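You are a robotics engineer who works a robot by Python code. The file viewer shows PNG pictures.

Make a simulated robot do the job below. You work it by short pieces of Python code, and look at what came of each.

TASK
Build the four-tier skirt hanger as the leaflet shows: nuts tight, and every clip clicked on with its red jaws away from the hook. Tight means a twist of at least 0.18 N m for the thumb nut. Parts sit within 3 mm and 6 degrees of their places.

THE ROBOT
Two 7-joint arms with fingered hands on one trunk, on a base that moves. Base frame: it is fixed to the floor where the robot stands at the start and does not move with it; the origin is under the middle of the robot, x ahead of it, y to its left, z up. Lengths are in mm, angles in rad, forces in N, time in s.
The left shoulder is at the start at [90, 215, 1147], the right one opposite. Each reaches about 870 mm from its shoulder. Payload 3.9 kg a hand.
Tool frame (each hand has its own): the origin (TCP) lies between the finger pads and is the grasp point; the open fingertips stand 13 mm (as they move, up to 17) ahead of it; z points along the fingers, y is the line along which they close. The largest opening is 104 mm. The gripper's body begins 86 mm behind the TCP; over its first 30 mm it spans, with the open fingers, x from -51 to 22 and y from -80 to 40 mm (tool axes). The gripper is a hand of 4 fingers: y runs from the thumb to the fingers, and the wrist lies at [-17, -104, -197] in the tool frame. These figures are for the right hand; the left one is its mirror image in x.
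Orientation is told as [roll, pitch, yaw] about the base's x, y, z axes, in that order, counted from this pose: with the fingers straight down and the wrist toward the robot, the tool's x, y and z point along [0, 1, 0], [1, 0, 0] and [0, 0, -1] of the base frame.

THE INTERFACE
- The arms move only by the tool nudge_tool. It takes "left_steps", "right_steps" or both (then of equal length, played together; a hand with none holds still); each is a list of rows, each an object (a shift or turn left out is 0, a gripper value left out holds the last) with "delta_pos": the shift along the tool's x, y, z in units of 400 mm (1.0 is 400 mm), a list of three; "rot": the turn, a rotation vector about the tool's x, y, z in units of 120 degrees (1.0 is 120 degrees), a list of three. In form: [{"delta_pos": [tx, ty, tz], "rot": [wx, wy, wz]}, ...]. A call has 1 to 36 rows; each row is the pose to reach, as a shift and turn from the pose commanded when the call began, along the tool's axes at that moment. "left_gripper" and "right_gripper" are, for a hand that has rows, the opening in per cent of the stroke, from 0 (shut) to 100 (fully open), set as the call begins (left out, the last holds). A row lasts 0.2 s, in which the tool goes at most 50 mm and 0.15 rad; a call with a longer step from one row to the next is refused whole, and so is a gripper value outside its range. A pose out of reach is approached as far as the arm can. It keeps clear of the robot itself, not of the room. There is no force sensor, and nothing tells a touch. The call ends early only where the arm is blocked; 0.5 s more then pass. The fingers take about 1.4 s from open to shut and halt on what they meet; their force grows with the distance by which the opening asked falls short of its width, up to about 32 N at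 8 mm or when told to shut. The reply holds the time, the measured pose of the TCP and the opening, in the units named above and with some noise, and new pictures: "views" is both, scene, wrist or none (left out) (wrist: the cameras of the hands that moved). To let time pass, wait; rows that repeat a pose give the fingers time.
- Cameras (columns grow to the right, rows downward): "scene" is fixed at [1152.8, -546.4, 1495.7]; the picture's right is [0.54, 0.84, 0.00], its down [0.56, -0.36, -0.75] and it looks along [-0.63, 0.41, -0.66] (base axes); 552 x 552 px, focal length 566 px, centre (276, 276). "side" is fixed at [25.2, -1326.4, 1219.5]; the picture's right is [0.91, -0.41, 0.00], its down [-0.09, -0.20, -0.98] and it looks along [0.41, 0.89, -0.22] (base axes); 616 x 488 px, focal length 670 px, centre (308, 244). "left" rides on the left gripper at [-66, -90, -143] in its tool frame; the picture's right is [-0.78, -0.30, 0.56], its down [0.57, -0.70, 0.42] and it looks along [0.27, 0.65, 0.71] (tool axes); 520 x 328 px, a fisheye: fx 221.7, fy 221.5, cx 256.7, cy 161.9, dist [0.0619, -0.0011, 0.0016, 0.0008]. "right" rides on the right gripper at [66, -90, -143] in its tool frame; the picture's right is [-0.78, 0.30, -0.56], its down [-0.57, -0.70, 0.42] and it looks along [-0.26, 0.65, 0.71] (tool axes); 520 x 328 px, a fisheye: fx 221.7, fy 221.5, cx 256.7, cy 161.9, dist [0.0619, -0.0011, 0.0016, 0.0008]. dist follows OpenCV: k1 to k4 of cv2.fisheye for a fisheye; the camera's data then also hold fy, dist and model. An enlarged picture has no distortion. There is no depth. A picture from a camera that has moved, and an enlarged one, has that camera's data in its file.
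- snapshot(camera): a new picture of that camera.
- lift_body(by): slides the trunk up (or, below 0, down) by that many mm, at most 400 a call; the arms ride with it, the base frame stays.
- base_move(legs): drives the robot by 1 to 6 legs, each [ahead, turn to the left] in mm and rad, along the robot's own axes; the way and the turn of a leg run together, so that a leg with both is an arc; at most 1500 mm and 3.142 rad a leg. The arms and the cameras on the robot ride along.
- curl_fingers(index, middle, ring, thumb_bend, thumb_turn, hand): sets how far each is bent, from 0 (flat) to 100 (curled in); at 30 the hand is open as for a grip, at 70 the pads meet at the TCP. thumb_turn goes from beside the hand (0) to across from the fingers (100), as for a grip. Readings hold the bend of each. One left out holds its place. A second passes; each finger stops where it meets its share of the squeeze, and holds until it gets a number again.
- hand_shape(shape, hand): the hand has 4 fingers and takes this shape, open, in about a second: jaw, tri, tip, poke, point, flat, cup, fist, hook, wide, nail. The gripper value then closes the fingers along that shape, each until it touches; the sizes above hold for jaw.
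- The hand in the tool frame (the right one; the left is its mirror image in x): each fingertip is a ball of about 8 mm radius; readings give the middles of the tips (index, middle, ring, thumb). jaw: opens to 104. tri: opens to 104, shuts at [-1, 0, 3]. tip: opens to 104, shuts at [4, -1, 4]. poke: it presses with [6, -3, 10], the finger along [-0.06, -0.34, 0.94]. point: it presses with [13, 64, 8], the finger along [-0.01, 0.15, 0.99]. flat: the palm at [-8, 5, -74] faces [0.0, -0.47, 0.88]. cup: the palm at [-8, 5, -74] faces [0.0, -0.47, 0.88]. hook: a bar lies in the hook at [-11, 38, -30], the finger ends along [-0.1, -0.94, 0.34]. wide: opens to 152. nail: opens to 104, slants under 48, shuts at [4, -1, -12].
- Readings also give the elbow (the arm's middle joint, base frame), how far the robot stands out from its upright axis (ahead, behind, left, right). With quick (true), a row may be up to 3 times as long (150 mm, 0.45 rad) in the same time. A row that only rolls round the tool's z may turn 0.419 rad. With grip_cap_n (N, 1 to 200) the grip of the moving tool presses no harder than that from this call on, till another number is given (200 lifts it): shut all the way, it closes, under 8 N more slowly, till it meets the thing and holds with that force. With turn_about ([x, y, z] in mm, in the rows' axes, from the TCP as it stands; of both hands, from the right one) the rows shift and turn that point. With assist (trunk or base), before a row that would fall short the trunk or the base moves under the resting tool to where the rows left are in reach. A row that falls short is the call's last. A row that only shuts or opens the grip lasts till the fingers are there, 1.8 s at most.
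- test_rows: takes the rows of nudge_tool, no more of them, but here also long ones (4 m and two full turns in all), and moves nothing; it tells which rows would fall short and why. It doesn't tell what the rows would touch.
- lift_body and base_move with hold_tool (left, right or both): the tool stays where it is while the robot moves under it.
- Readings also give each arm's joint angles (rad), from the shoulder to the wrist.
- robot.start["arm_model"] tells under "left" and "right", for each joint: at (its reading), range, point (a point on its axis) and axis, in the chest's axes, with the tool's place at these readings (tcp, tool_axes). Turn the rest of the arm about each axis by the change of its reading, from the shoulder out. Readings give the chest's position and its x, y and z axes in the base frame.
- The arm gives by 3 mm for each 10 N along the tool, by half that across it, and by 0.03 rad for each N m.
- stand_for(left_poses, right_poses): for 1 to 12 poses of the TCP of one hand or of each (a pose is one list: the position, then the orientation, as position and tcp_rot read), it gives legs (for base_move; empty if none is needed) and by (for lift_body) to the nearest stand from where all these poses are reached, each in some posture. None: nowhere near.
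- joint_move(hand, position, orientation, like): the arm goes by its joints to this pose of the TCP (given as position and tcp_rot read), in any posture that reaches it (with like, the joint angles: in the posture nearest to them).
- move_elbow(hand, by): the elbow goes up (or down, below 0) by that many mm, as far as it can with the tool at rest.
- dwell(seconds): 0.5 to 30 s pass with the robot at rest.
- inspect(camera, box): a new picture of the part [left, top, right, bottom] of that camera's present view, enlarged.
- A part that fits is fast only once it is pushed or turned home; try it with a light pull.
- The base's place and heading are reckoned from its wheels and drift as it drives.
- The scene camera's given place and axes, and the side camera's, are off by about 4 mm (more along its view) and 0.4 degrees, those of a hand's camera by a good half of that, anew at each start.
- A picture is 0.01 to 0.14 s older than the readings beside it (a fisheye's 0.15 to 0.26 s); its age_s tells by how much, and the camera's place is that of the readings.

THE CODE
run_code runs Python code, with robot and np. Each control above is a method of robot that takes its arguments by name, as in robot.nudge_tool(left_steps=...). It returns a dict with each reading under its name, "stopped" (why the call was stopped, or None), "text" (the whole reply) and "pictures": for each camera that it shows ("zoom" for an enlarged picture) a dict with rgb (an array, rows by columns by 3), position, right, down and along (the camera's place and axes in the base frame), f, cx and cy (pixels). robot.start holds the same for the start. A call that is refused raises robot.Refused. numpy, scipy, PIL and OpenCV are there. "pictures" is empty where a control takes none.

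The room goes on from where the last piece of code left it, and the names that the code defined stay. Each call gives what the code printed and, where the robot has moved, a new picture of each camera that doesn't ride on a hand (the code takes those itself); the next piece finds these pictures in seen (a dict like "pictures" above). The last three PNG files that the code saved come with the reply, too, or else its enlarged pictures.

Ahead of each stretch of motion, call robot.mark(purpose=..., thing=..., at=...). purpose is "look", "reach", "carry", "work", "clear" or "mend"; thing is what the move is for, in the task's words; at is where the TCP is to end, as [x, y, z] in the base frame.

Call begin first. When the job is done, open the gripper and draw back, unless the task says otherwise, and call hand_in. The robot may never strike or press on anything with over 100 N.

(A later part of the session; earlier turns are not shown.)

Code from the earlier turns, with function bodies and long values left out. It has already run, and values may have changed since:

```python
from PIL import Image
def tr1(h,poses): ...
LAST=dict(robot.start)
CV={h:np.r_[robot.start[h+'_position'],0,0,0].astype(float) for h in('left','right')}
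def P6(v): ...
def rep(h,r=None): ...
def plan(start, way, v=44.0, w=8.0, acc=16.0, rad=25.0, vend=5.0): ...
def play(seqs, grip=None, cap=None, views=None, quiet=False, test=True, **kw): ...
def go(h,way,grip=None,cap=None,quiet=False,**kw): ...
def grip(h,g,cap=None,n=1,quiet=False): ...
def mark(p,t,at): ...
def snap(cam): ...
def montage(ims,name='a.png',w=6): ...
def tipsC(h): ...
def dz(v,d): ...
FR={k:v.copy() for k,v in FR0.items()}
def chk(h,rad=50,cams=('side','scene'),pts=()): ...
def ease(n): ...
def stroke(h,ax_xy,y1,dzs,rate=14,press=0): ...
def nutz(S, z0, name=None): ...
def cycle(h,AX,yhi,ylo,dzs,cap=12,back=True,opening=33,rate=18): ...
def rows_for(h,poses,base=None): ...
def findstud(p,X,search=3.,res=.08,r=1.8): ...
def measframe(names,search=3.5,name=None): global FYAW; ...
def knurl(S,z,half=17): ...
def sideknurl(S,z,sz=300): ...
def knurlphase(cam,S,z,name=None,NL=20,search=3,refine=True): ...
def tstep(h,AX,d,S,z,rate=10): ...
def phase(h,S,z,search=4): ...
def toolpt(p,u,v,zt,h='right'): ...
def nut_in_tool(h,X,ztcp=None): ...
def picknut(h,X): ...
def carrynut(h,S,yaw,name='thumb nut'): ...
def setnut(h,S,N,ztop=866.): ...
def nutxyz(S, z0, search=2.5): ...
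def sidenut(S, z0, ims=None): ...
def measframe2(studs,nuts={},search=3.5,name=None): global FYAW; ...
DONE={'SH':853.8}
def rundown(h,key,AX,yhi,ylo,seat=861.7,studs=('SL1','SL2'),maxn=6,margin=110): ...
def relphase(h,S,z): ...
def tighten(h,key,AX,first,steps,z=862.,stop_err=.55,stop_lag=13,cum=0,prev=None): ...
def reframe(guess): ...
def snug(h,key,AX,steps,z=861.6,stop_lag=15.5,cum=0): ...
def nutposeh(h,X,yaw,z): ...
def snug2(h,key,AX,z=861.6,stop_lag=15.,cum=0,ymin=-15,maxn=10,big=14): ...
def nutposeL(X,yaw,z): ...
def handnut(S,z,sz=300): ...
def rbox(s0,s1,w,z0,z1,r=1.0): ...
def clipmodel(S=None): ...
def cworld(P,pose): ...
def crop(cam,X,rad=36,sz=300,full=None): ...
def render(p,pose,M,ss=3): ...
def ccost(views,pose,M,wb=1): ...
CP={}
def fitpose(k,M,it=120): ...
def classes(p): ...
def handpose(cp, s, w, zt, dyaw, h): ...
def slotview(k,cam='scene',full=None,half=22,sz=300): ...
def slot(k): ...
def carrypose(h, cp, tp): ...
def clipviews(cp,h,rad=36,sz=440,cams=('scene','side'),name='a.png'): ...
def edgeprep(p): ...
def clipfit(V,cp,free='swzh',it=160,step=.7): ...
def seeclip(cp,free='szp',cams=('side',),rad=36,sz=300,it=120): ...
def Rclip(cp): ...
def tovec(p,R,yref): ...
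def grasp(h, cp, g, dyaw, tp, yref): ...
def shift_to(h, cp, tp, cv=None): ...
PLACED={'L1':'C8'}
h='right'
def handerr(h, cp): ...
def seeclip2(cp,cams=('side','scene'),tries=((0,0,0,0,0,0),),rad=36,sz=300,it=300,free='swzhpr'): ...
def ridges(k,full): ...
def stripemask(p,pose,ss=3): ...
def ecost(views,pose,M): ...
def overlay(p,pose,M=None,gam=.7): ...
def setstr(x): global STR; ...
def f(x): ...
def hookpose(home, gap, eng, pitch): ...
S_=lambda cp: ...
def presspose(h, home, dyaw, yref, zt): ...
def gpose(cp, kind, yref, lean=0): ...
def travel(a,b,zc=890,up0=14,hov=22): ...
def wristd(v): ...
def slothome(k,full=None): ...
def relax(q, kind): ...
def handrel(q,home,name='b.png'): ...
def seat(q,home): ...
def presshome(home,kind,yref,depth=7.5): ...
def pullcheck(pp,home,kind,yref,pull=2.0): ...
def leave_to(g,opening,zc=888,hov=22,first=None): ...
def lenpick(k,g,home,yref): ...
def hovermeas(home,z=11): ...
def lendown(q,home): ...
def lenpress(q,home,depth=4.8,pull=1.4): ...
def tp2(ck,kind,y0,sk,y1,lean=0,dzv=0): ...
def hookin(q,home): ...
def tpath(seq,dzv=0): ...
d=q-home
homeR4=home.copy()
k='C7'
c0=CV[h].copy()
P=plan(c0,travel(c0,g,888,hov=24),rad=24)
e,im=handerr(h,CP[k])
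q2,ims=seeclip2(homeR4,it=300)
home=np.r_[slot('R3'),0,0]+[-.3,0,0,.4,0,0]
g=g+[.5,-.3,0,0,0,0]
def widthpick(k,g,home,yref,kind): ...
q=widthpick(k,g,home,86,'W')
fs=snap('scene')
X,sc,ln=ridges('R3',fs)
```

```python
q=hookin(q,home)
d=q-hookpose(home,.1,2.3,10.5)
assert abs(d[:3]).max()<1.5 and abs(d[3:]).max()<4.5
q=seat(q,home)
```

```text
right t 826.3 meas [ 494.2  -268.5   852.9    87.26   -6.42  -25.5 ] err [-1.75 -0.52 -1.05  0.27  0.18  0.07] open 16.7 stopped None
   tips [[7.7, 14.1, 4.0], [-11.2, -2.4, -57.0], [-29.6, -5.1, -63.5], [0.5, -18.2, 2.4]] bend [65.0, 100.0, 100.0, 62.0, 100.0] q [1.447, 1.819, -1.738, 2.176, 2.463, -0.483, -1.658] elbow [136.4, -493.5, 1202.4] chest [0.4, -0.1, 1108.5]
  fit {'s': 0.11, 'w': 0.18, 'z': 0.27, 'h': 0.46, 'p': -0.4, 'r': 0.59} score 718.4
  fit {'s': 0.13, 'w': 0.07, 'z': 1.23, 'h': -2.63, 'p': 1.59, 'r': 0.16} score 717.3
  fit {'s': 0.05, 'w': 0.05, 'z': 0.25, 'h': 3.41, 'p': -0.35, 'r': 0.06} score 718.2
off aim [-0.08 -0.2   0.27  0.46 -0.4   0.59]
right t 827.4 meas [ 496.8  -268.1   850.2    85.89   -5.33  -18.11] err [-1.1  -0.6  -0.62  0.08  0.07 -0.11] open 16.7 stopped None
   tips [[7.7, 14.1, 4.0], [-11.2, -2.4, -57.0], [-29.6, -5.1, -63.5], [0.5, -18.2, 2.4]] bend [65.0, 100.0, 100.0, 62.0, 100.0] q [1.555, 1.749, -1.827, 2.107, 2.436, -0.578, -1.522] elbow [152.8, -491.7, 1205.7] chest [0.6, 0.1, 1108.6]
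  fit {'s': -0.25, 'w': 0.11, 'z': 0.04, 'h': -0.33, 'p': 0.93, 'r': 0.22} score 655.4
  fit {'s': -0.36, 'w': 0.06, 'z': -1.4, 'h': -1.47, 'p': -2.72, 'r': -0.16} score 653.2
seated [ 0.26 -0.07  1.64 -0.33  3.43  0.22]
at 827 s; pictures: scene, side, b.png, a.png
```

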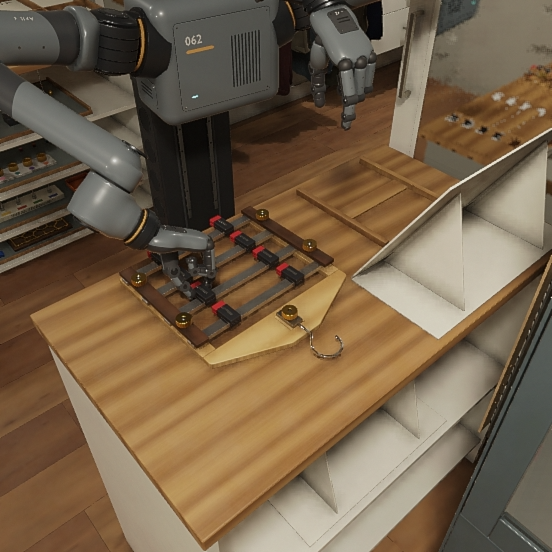

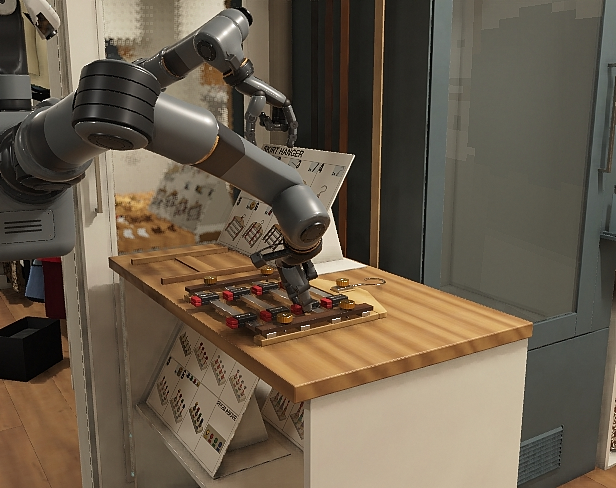

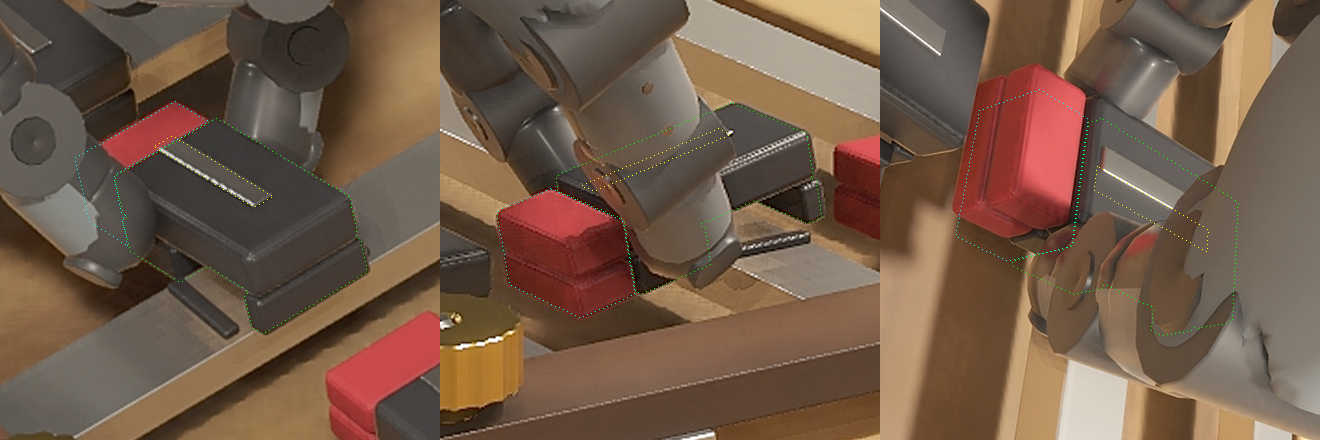

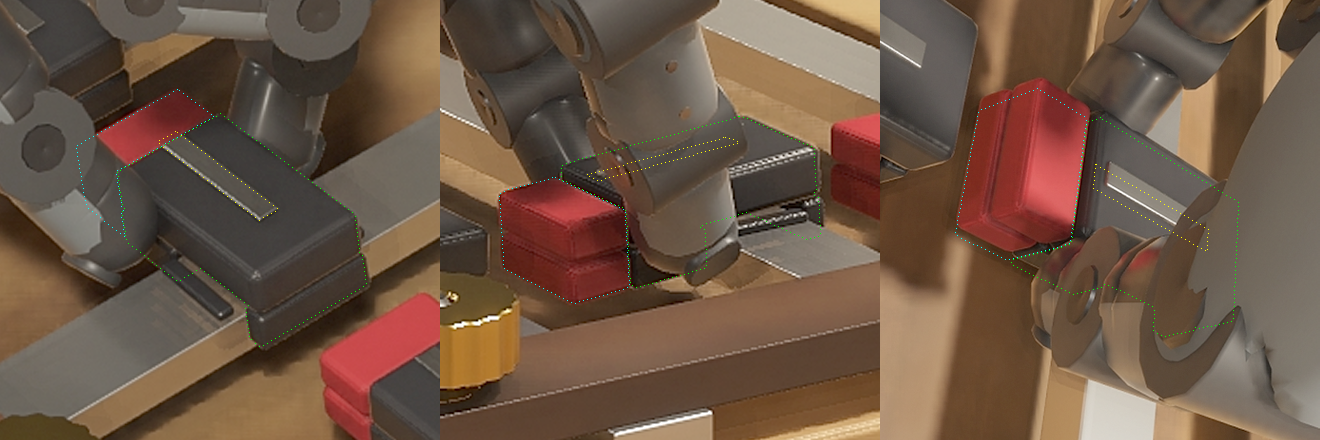

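```python
pp,q=presshome(home,'W',86,5.5)
assert q[2]-home[2]<.4
q=pullcheck(pp,home,'W',86,1.4)
```

```text
fit {'s': -0.67, 'w': -0.07, 'z': 0.3, 'h': -0.57, 'p': 0.15, 'r': 0.47} score 709.5
  fit {'s': -0.65, 'w': -0.0, 'z': -0.46, 'h': -0.7, 'p': -3.73, 'r': 0.42} score 709.9
loose [ 0.64  0.11  1.54 -0.7   3.27  0.42]
right t 834.3 meas [ 513.6  -263.9   862.1    86.4     0.23   -0.69] err [-2.48 -0.74  6.3  -0.23  0.23 -0.69] open 0.0 stopped None
   tips [[7.2, 1.3, 4.8], [-10.7, -3.0, -57.6], [-30.8, -5.2, -64.1], [-2.6, -5.0, 2.4]] bend [71.0, 100.0, 100.0, 71.0, 100.0] q [1.588, 1.513, -1.772, 1.838, 2.438, -0.916, -1.278] elbow [221.3, -464.8, 1201.3] chest [-0.7, 0.4, 1110.6]
  fit {'s': -0.12, 'w': 0.02, 'z': -0.07, 'h': 0.3, 'p': 0.08, 'r': 0.9} score 688.0
pressed [ 0.12  0.   -0.07  0.3   0.08  0.9 ]
  fit {'s': -0.09, 'w': 0.05, 'z': -0.16, 'h': 0.4, 'p': -0.2, 'r': 1.5} score 711.6
unloaded [ 0.1  -0.03 -0.16  0.4  -0.2   1.5 ]
right t 839.4 meas [ 497.7  -267.8   848.6    87.03    0.     -0.46] err [-2.26 -0.24 -0.2  -0.01  0.   -0.46] open 17.3 stopped None
   tips [[7.5, 14.9, 4.3], [-10.0, -2.8, -52.5], [-30.1, -6.8, -60.4], [-0.2, -18.3, 3.0]] bend [64.0, 97.0, 99.0, 63.0, 100.0] q [1.587, 1.548, -1.808, 1.888, 2.436, -0.89, -1.306] elbow [209.8, -470.9, 1203.8] chest [0.3, 0.6, 1110.7]
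  fit {'s': -0.06, 'w': -0.09, 'z': -0.09, 'h': 0.39, 'p': -0.1, 'r': 0.95} score 636.1
  fit {'s': -0.03, 'w': -0.03, 'z': -1.18, 'h': 0.7, 'p': -0.35, 'r': 1.56} score 635.7
gripped [ 0.04  0.09 -0.09  0.39 -0.1   0.95]
right t 839.9 meas [ 497.1  -268.5   850.8    87.03   -0.06   -0.34] err [-2.86 -0.94  0.6  -0.01 -0.06 -0.34] open 17.2 stopped None
   tips [[7.5, 14.9, 4.3], [-10.5, -2.4, -55.8], [-29.7, -6.4, -62.2], [-0.2, -18.3, 3.0]] bend [64.0, 99.0, 100.0, 63.0, 100.0] q [1.588, 1.548, -1.806, 1.888, 2.436, -0.894, -1.304] elbow [211.8, -471.3, 1205.0] chest [0.5, 0.5, 1110.6]
  fit {'s': -0.04, 'w': -0.02, 'z': -0.08, 'h': 0.29, 'p': -0.1, 'r': 1.28} score 638.8
  fit {'s': -0.04, 'w': -0.02, 'z': -1.47, 'h': 0.29, 'p': -0.11, 'r': 1.3} score 638.9
pulled [ 0.03  0.03 -0.07  0.29 -0.11  1.3 ]
at 840 s; pictures: scene, side, b.png, a.png
```

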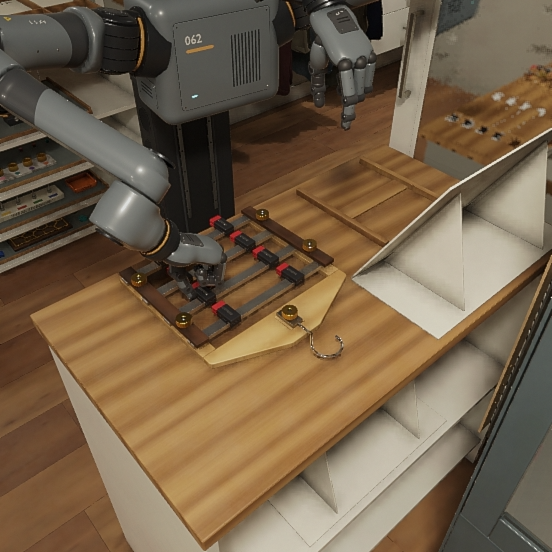

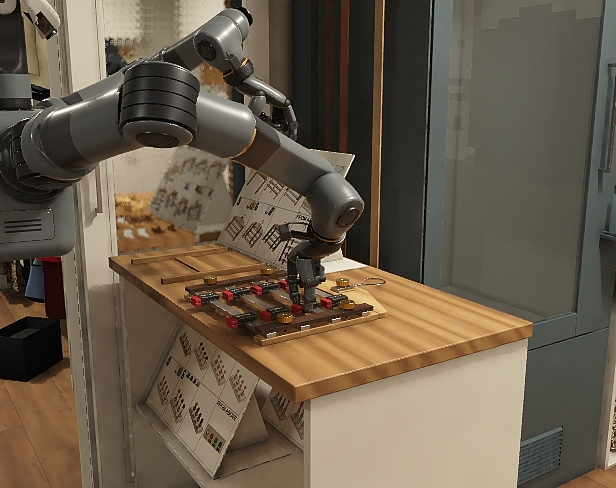

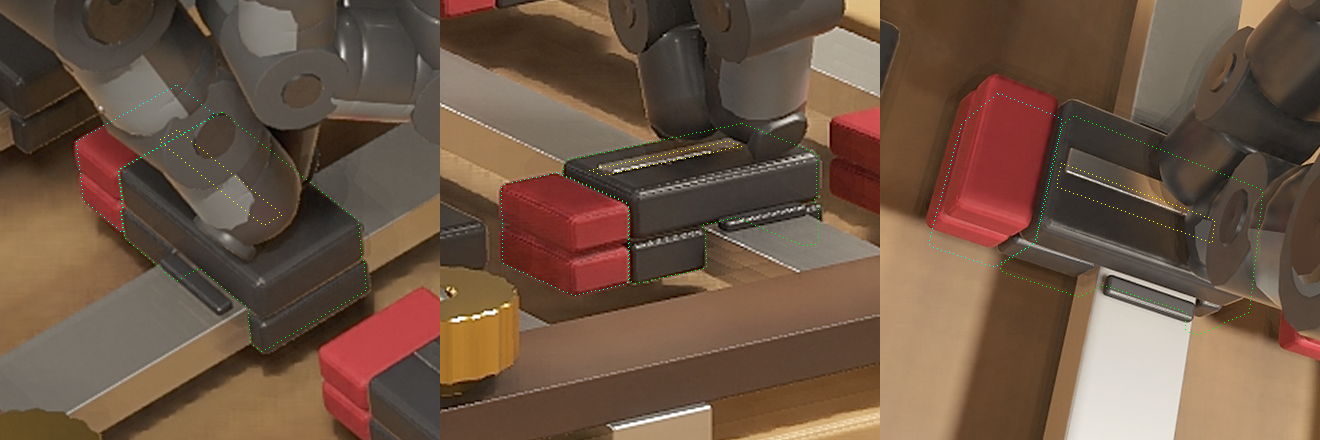

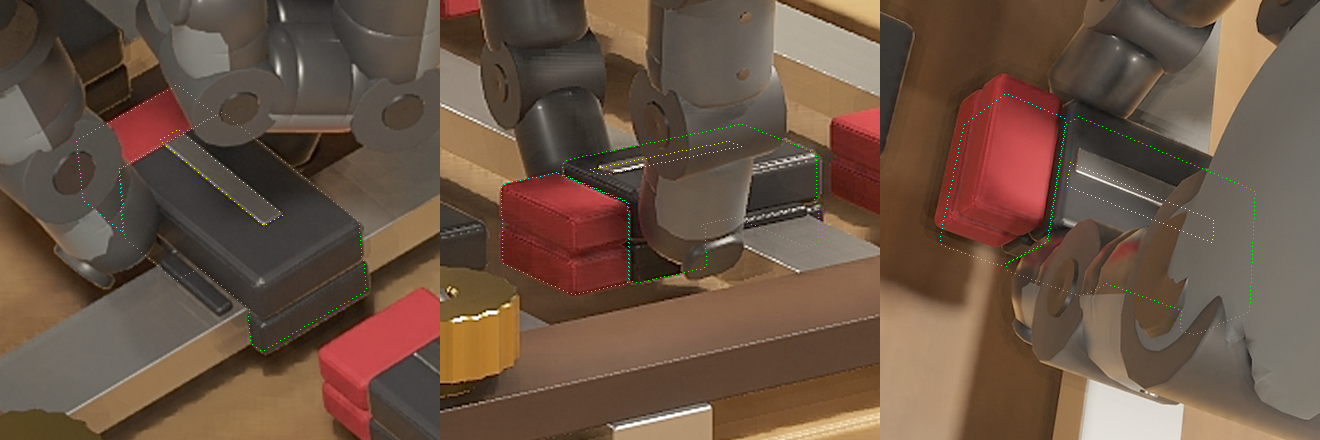

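```python
h='right';c0=CV[h].copy()
for tgt in ([520,-400,1000,87,0,0],[520,-380,1000,70,0,0],[500,-300,1000,87,0,0],[520,-350,1020,87,0,0]):
    seq=[c0,c0]+list(plan(c0,[(dz(c0,14),10),(dz(c0,60),25),tgt],rad=24))
    print(tgt,len(seq),tr1(h,[P6(x) for x in seq]))
rep(h); print(LAST['right_opening'])
```

```text
[520, -400, 1000, 87, 0, 0] 12 every row is in reach
[520, -380, 1000, 70, 0, 0] 12 every row is in reach
[500, -300, 1000, 87, 0, 0] 10 every row is in reach
[520, -350, 1020, 87, 0, 0] 11 every row is in reach
right t 839.9 meas [ 497.1  -268.5   850.8    87.03   -0.06   -0.34] err [-2.86 -0.94  0.6  -0.01 -0.06 -0.34] open 17.2 stopped None
   tips [[7.5, 14.9, 4.3], [-10.5, -2.4, -55.8], [-29.7, -6.4, -62.2], [-0.2, -18.3, 3.0]] bend [64.0, 99.0, 100.0, 63.0, 100.0] q [1.588, 1.548, -1.806, 1.888, 2.436, -0.894, -1.304] elbow [211.8, -471.3, 1205.0] chest [0.5, 0.5, 1110.6]
17.2
at 840 s; pictures: scene, side
```

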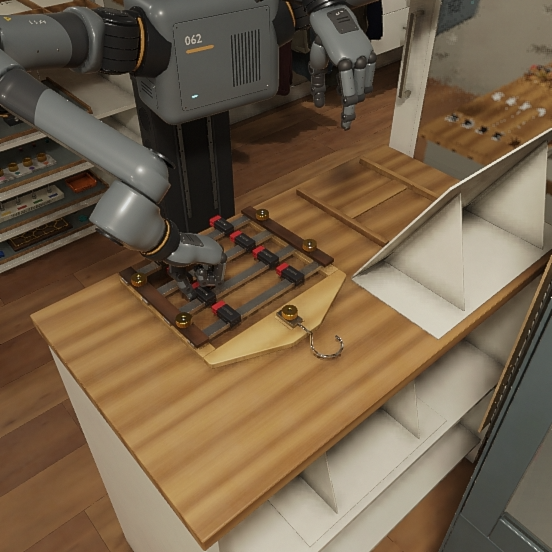

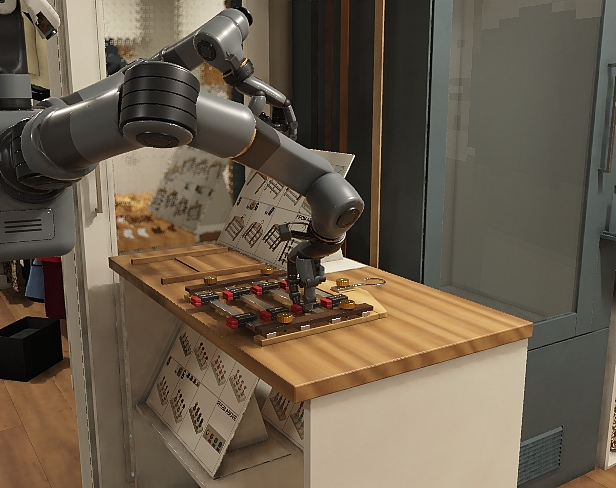

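```python
tgt=[500,-370,1010,87,0,0]
seq=[c0,c0]+list(plan(c0,[(dz(c0,14),10),(dz(c0,60),25),tgt],rad=24))
print(tr1(h,[P6(x) for x in seq]))
mark('clear','skirt hanger clip',tgt)
play({h:seq},grip=55,cap=12)
PLACED['R3']='C7'
```

```text
every row is in reach
right t 843.8 meas [ 496.5  -369.6  1010.4    86.97    0.     -0.4 ] err [-3.5   0.4   0.4  -0.03  0.   -0.4 ] open 57.9 stopped None
   tips [[10.0, 34.3, 4.4], [-10.9, -3.4, -46.3], [-29.9, -7.1, -54.6], [-0.5, -38.4, 3.1]] bend [49.0, 93.0, 95.0, 47.0, 100.0] q [1.712, 1.745, -1.611, 1.677, 2.51, -1.405, -1.316] elbow [158.1, -483.7, 1221.3] chest [0.3, 0.6, 1110.7]
at 844 s; pictures: scene, side
```

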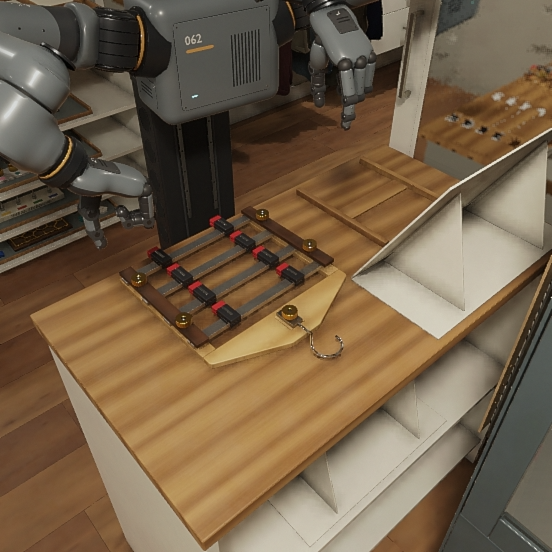

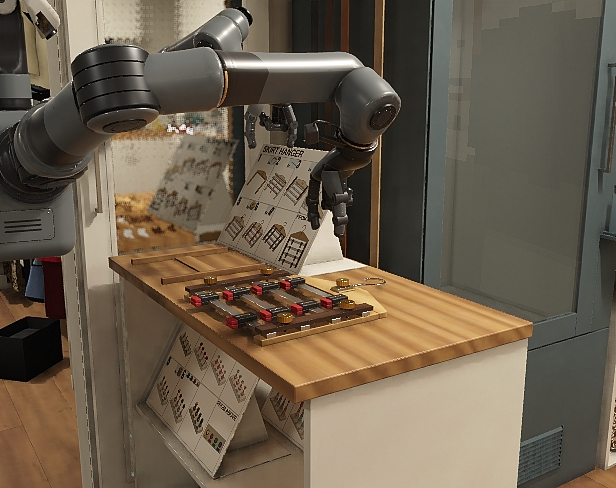

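```python
measframe2((),DONE)
ims=[]
for k in ['L1','L2','L3','L4','R1','R2','R3','R4']:
    s=np.r_[slot(k),0,0]
    q,im=seeclip2(s)
    print(k,np.round(q-s,2)); ims+=im
montage(ims,'final_clips.png')
```

```text
frame yaw 9.4 moved [-0.08  0.64] [ 0.46 -0.05] resid 0.25
  fit {'s': 0.39, 'w': -0.01, 'z': -0.13, 'h': 0.37, 'p': -0.26, 'r': 0.63} score 876.0
L1 [-0.39 -0.05 -0.13  0.37 -0.26  0.63]
  fit {'s': -0.19, 'w': 0.28, 'z': 0.01, 'h': 1.3, 'p': 0.08, 'r': 0.83} score 835.1
L2 [ 0.24 -0.24  0.01  1.3   0.08  0.83]
  fit {'s': 0.37, 'w': 0.21, 'z': -0.07, 'h': 0.73, 'p': -0.13, 'r': 0.95} score 813.9
L3 [-0.33 -0.27 -0.07  0.73 -0.13  0.95]
  fit {'s': 0.09, 'w': 0.25, 'z': -0.08, 'h': 1.85, 'p': -0.08, 'r': 0.97} score 848.3
L4 [-0.05 -0.26 -0.08  1.85 -0.08  0.97]
  fit {'s': 0.46, 'w': 0.07, 'z': -0.13, 'h': 0.6, 'p': 0.09, 'r': 1.11} score 835.9
R1 [-0.44 -0.15 -0.13  0.6   0.09  1.11]
  fit {'s': 0.19, 'w': 0.28, 'z': -0.13, 'h': 0.73, 'p': -0.24, 'r': 1.04} score 832.1
R2 [-0.14 -0.3  -0.13  0.73 -0.24  1.04]
  fit {'s': 0.44, 'w': 0.24, 'z': 0.06, 'h': 0.54, 'p': 0.17, 'r': 0.95} score 841.5
R3 [-0.39 -0.3   0.06  0.54  0.17  0.95]
  fit {'s': 0.29, 'w': 0.26, 'z': -0.01, 'h': 0.76, 'p': 0.02, 'r': 1.14} score 875.1
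R4 [-0.25 -0.3  -0.01  0.76  0.02  1.14]
at 844 s; pictures: final_clips.png
```

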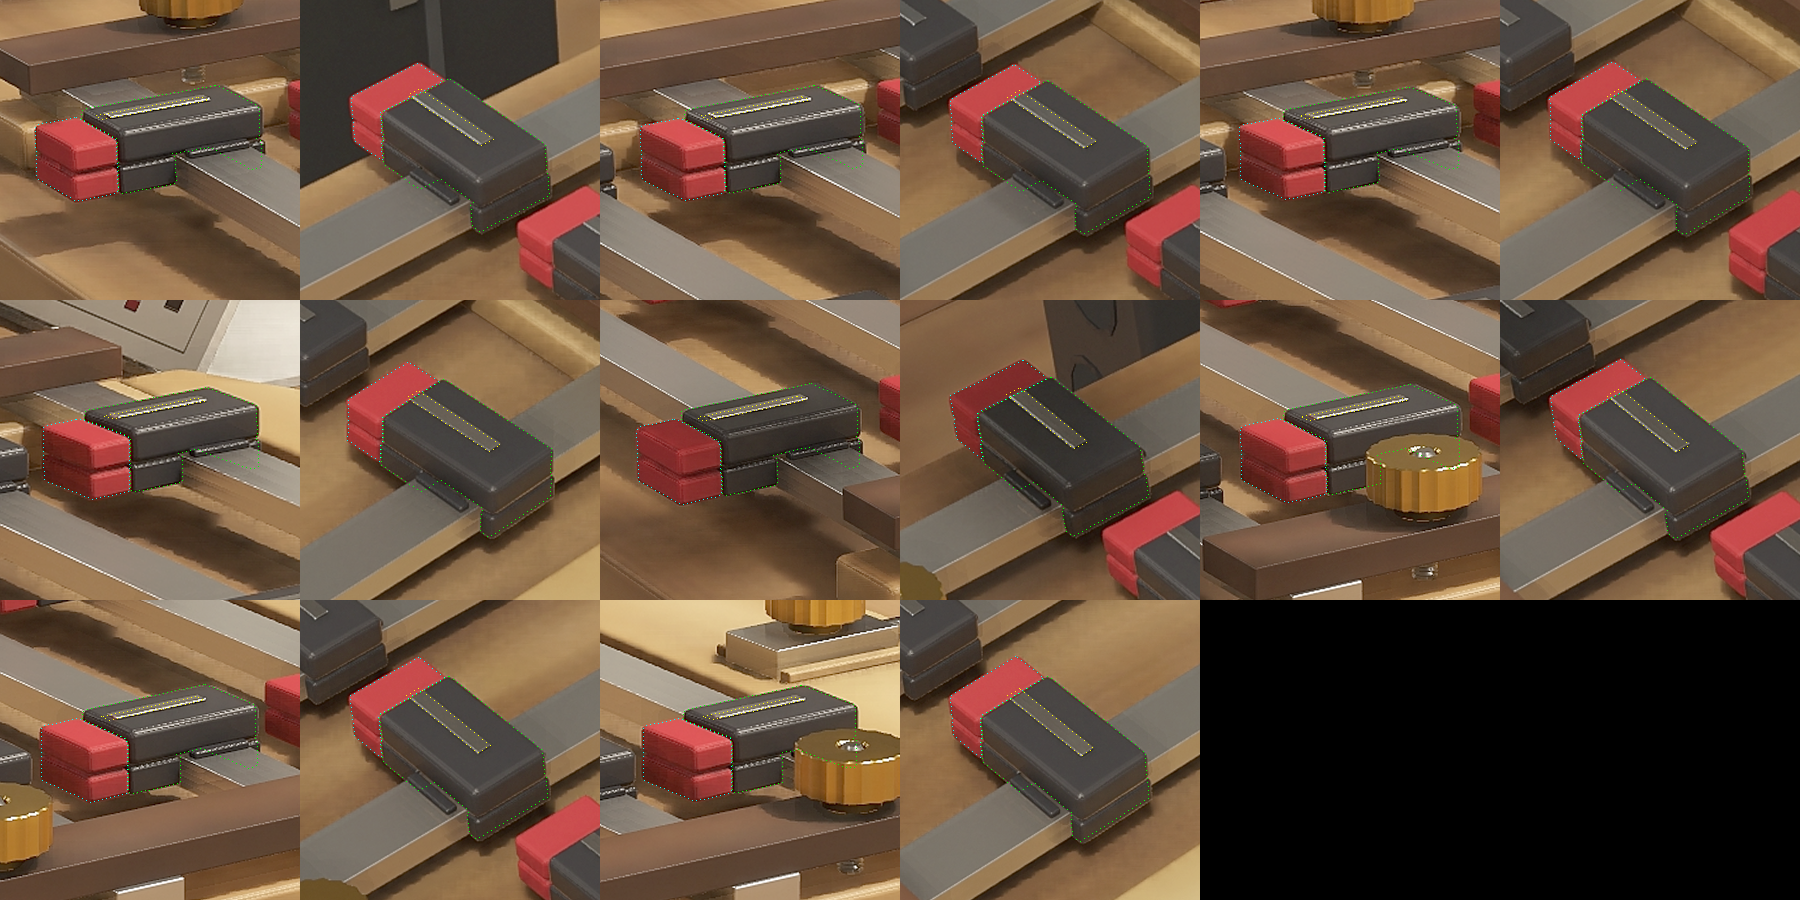

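```python
from PIL import Image
a=robot.inspect(camera='scene',box=[110,170,360,390])['pictures']['zoom']['rgb'];Image.fromarray(a).save('fin_scene.png')
b=robot.inspect(camera='side',box=[175,245,395,355])['pictures']['zoom']['rgb'];Image.fromarray(b).save('fin_side.png')
c=robot.inspect(camera='side',box=[215,140,335,280])['pictures']['zoom']['rgb'];Image.fromarray(c).save('fin_leaf.png')
```

```text
at 844 s; pictures: fin_scene.png, fin_side.png, fin_leaf.png
```

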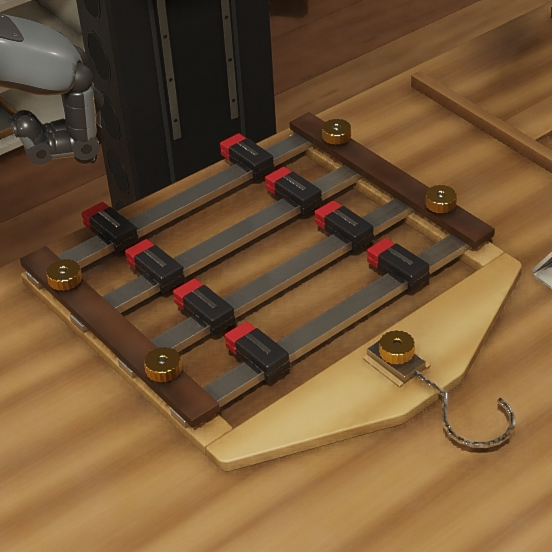

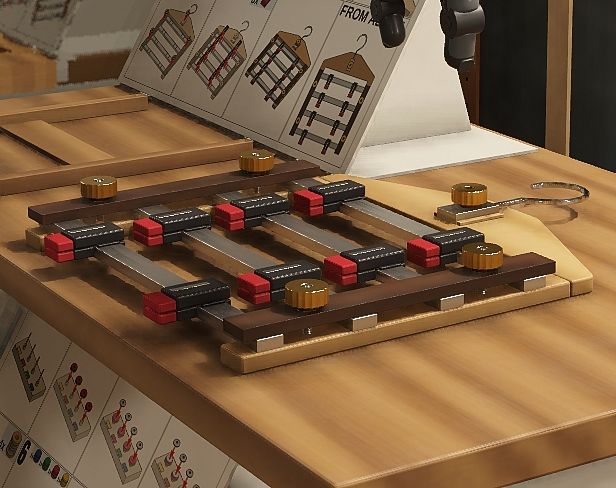

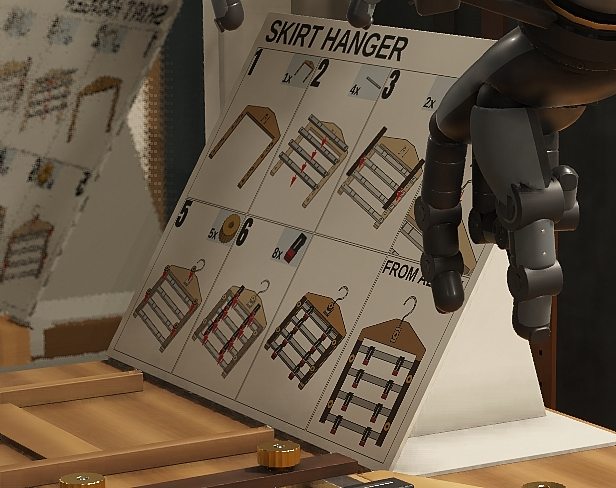

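```python
c=robot.inspect(camera='side',box=[268,215,318,275])['pictures']['zoom']['rgb'];Image.fromarray(c).save('fin_leaf2.png')
b=robot.inspect(camera='side',box=[245,270,345,345])['pictures']['zoom']['rgb'];Image.fromarray(b).save('fin_side2.png')
a=robot.inspect(camera='scene',box=[265,290,355,370])['pictures']['zoom']['rgb'];Image.fromarray(a).save('fin_hook.png')
```

```text
at 844 s; pictures: fin_leaf2.png, fin_side2.png, fin_hook.png
```

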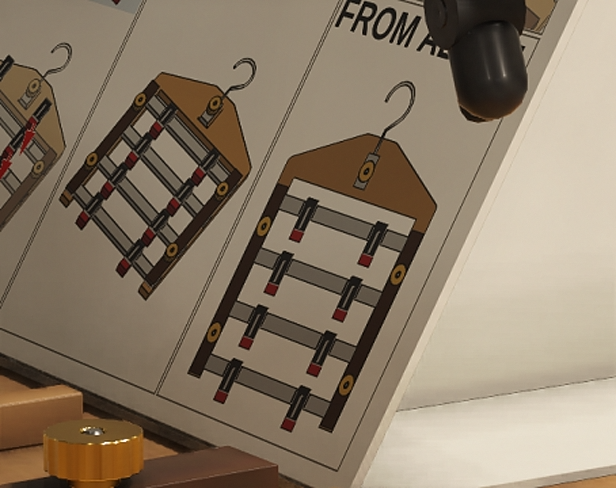

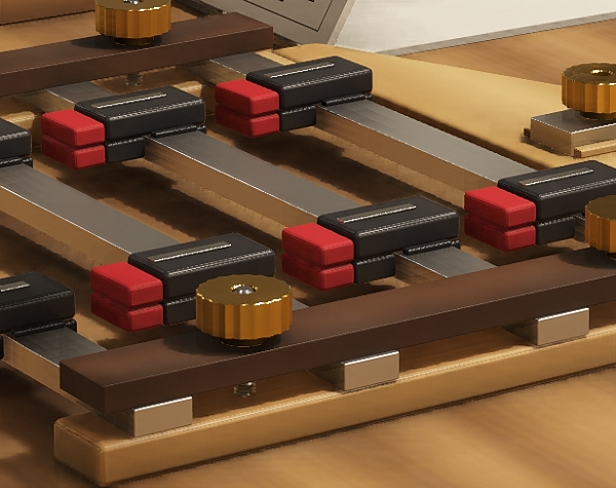

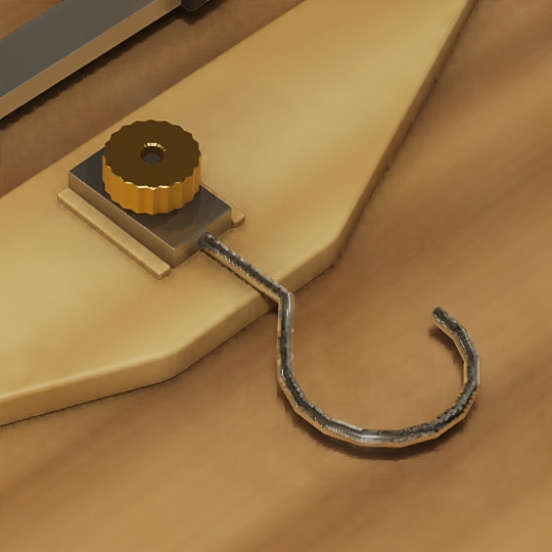

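```python
ims=[]
for n,z in DONE.items(): print(n,z,sidenut(FR[n],z,ims),nutz(FR[n],z))
montage(ims,'fin_nuts.png')
```

```text
SH 853.8 (np.float64(853.7), np.float64(-0.1)) [(np.float64(853.85), 0.28), (np.float64(853.21), 0.24)]
SR2 861.7 (np.float64(861.5), np.float64(-0.2)) [(np.float64(861.57), -0.0), (np.float64(861.23), 0.06)]
SR1 861.6 (np.float64(861.45), np.float64(-0.3)) [(np.float64(861.63), -0.28), (np.float64(861.47), 0.19)]
SL1 861.6 (np.float64(861.35), np.float64(0.3)) [(np.float64(860.58), -0.0), (np.float64(861.08), 0.09)]
SL2 861.6 (np.float64(861.55), np.float64(-0.1)) [(np.float64(860.67), 0.04), (np.float64(861.2), -0.02)]
at 844 s; pictures: fin_nuts.png
```

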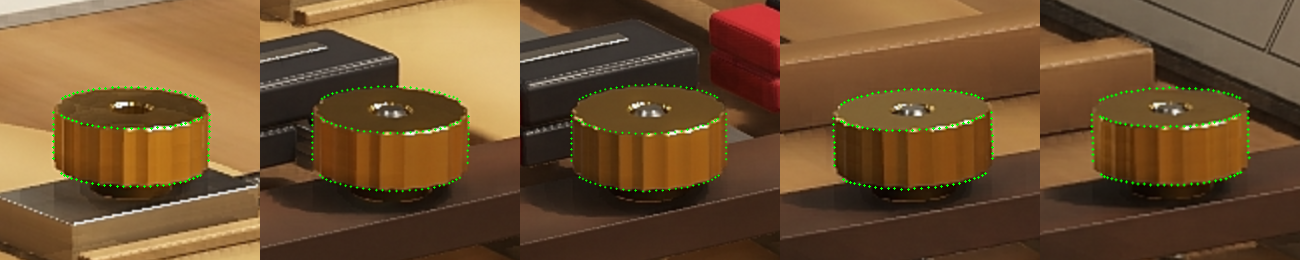

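Request:
hand_in()

```text
Handed in.
```

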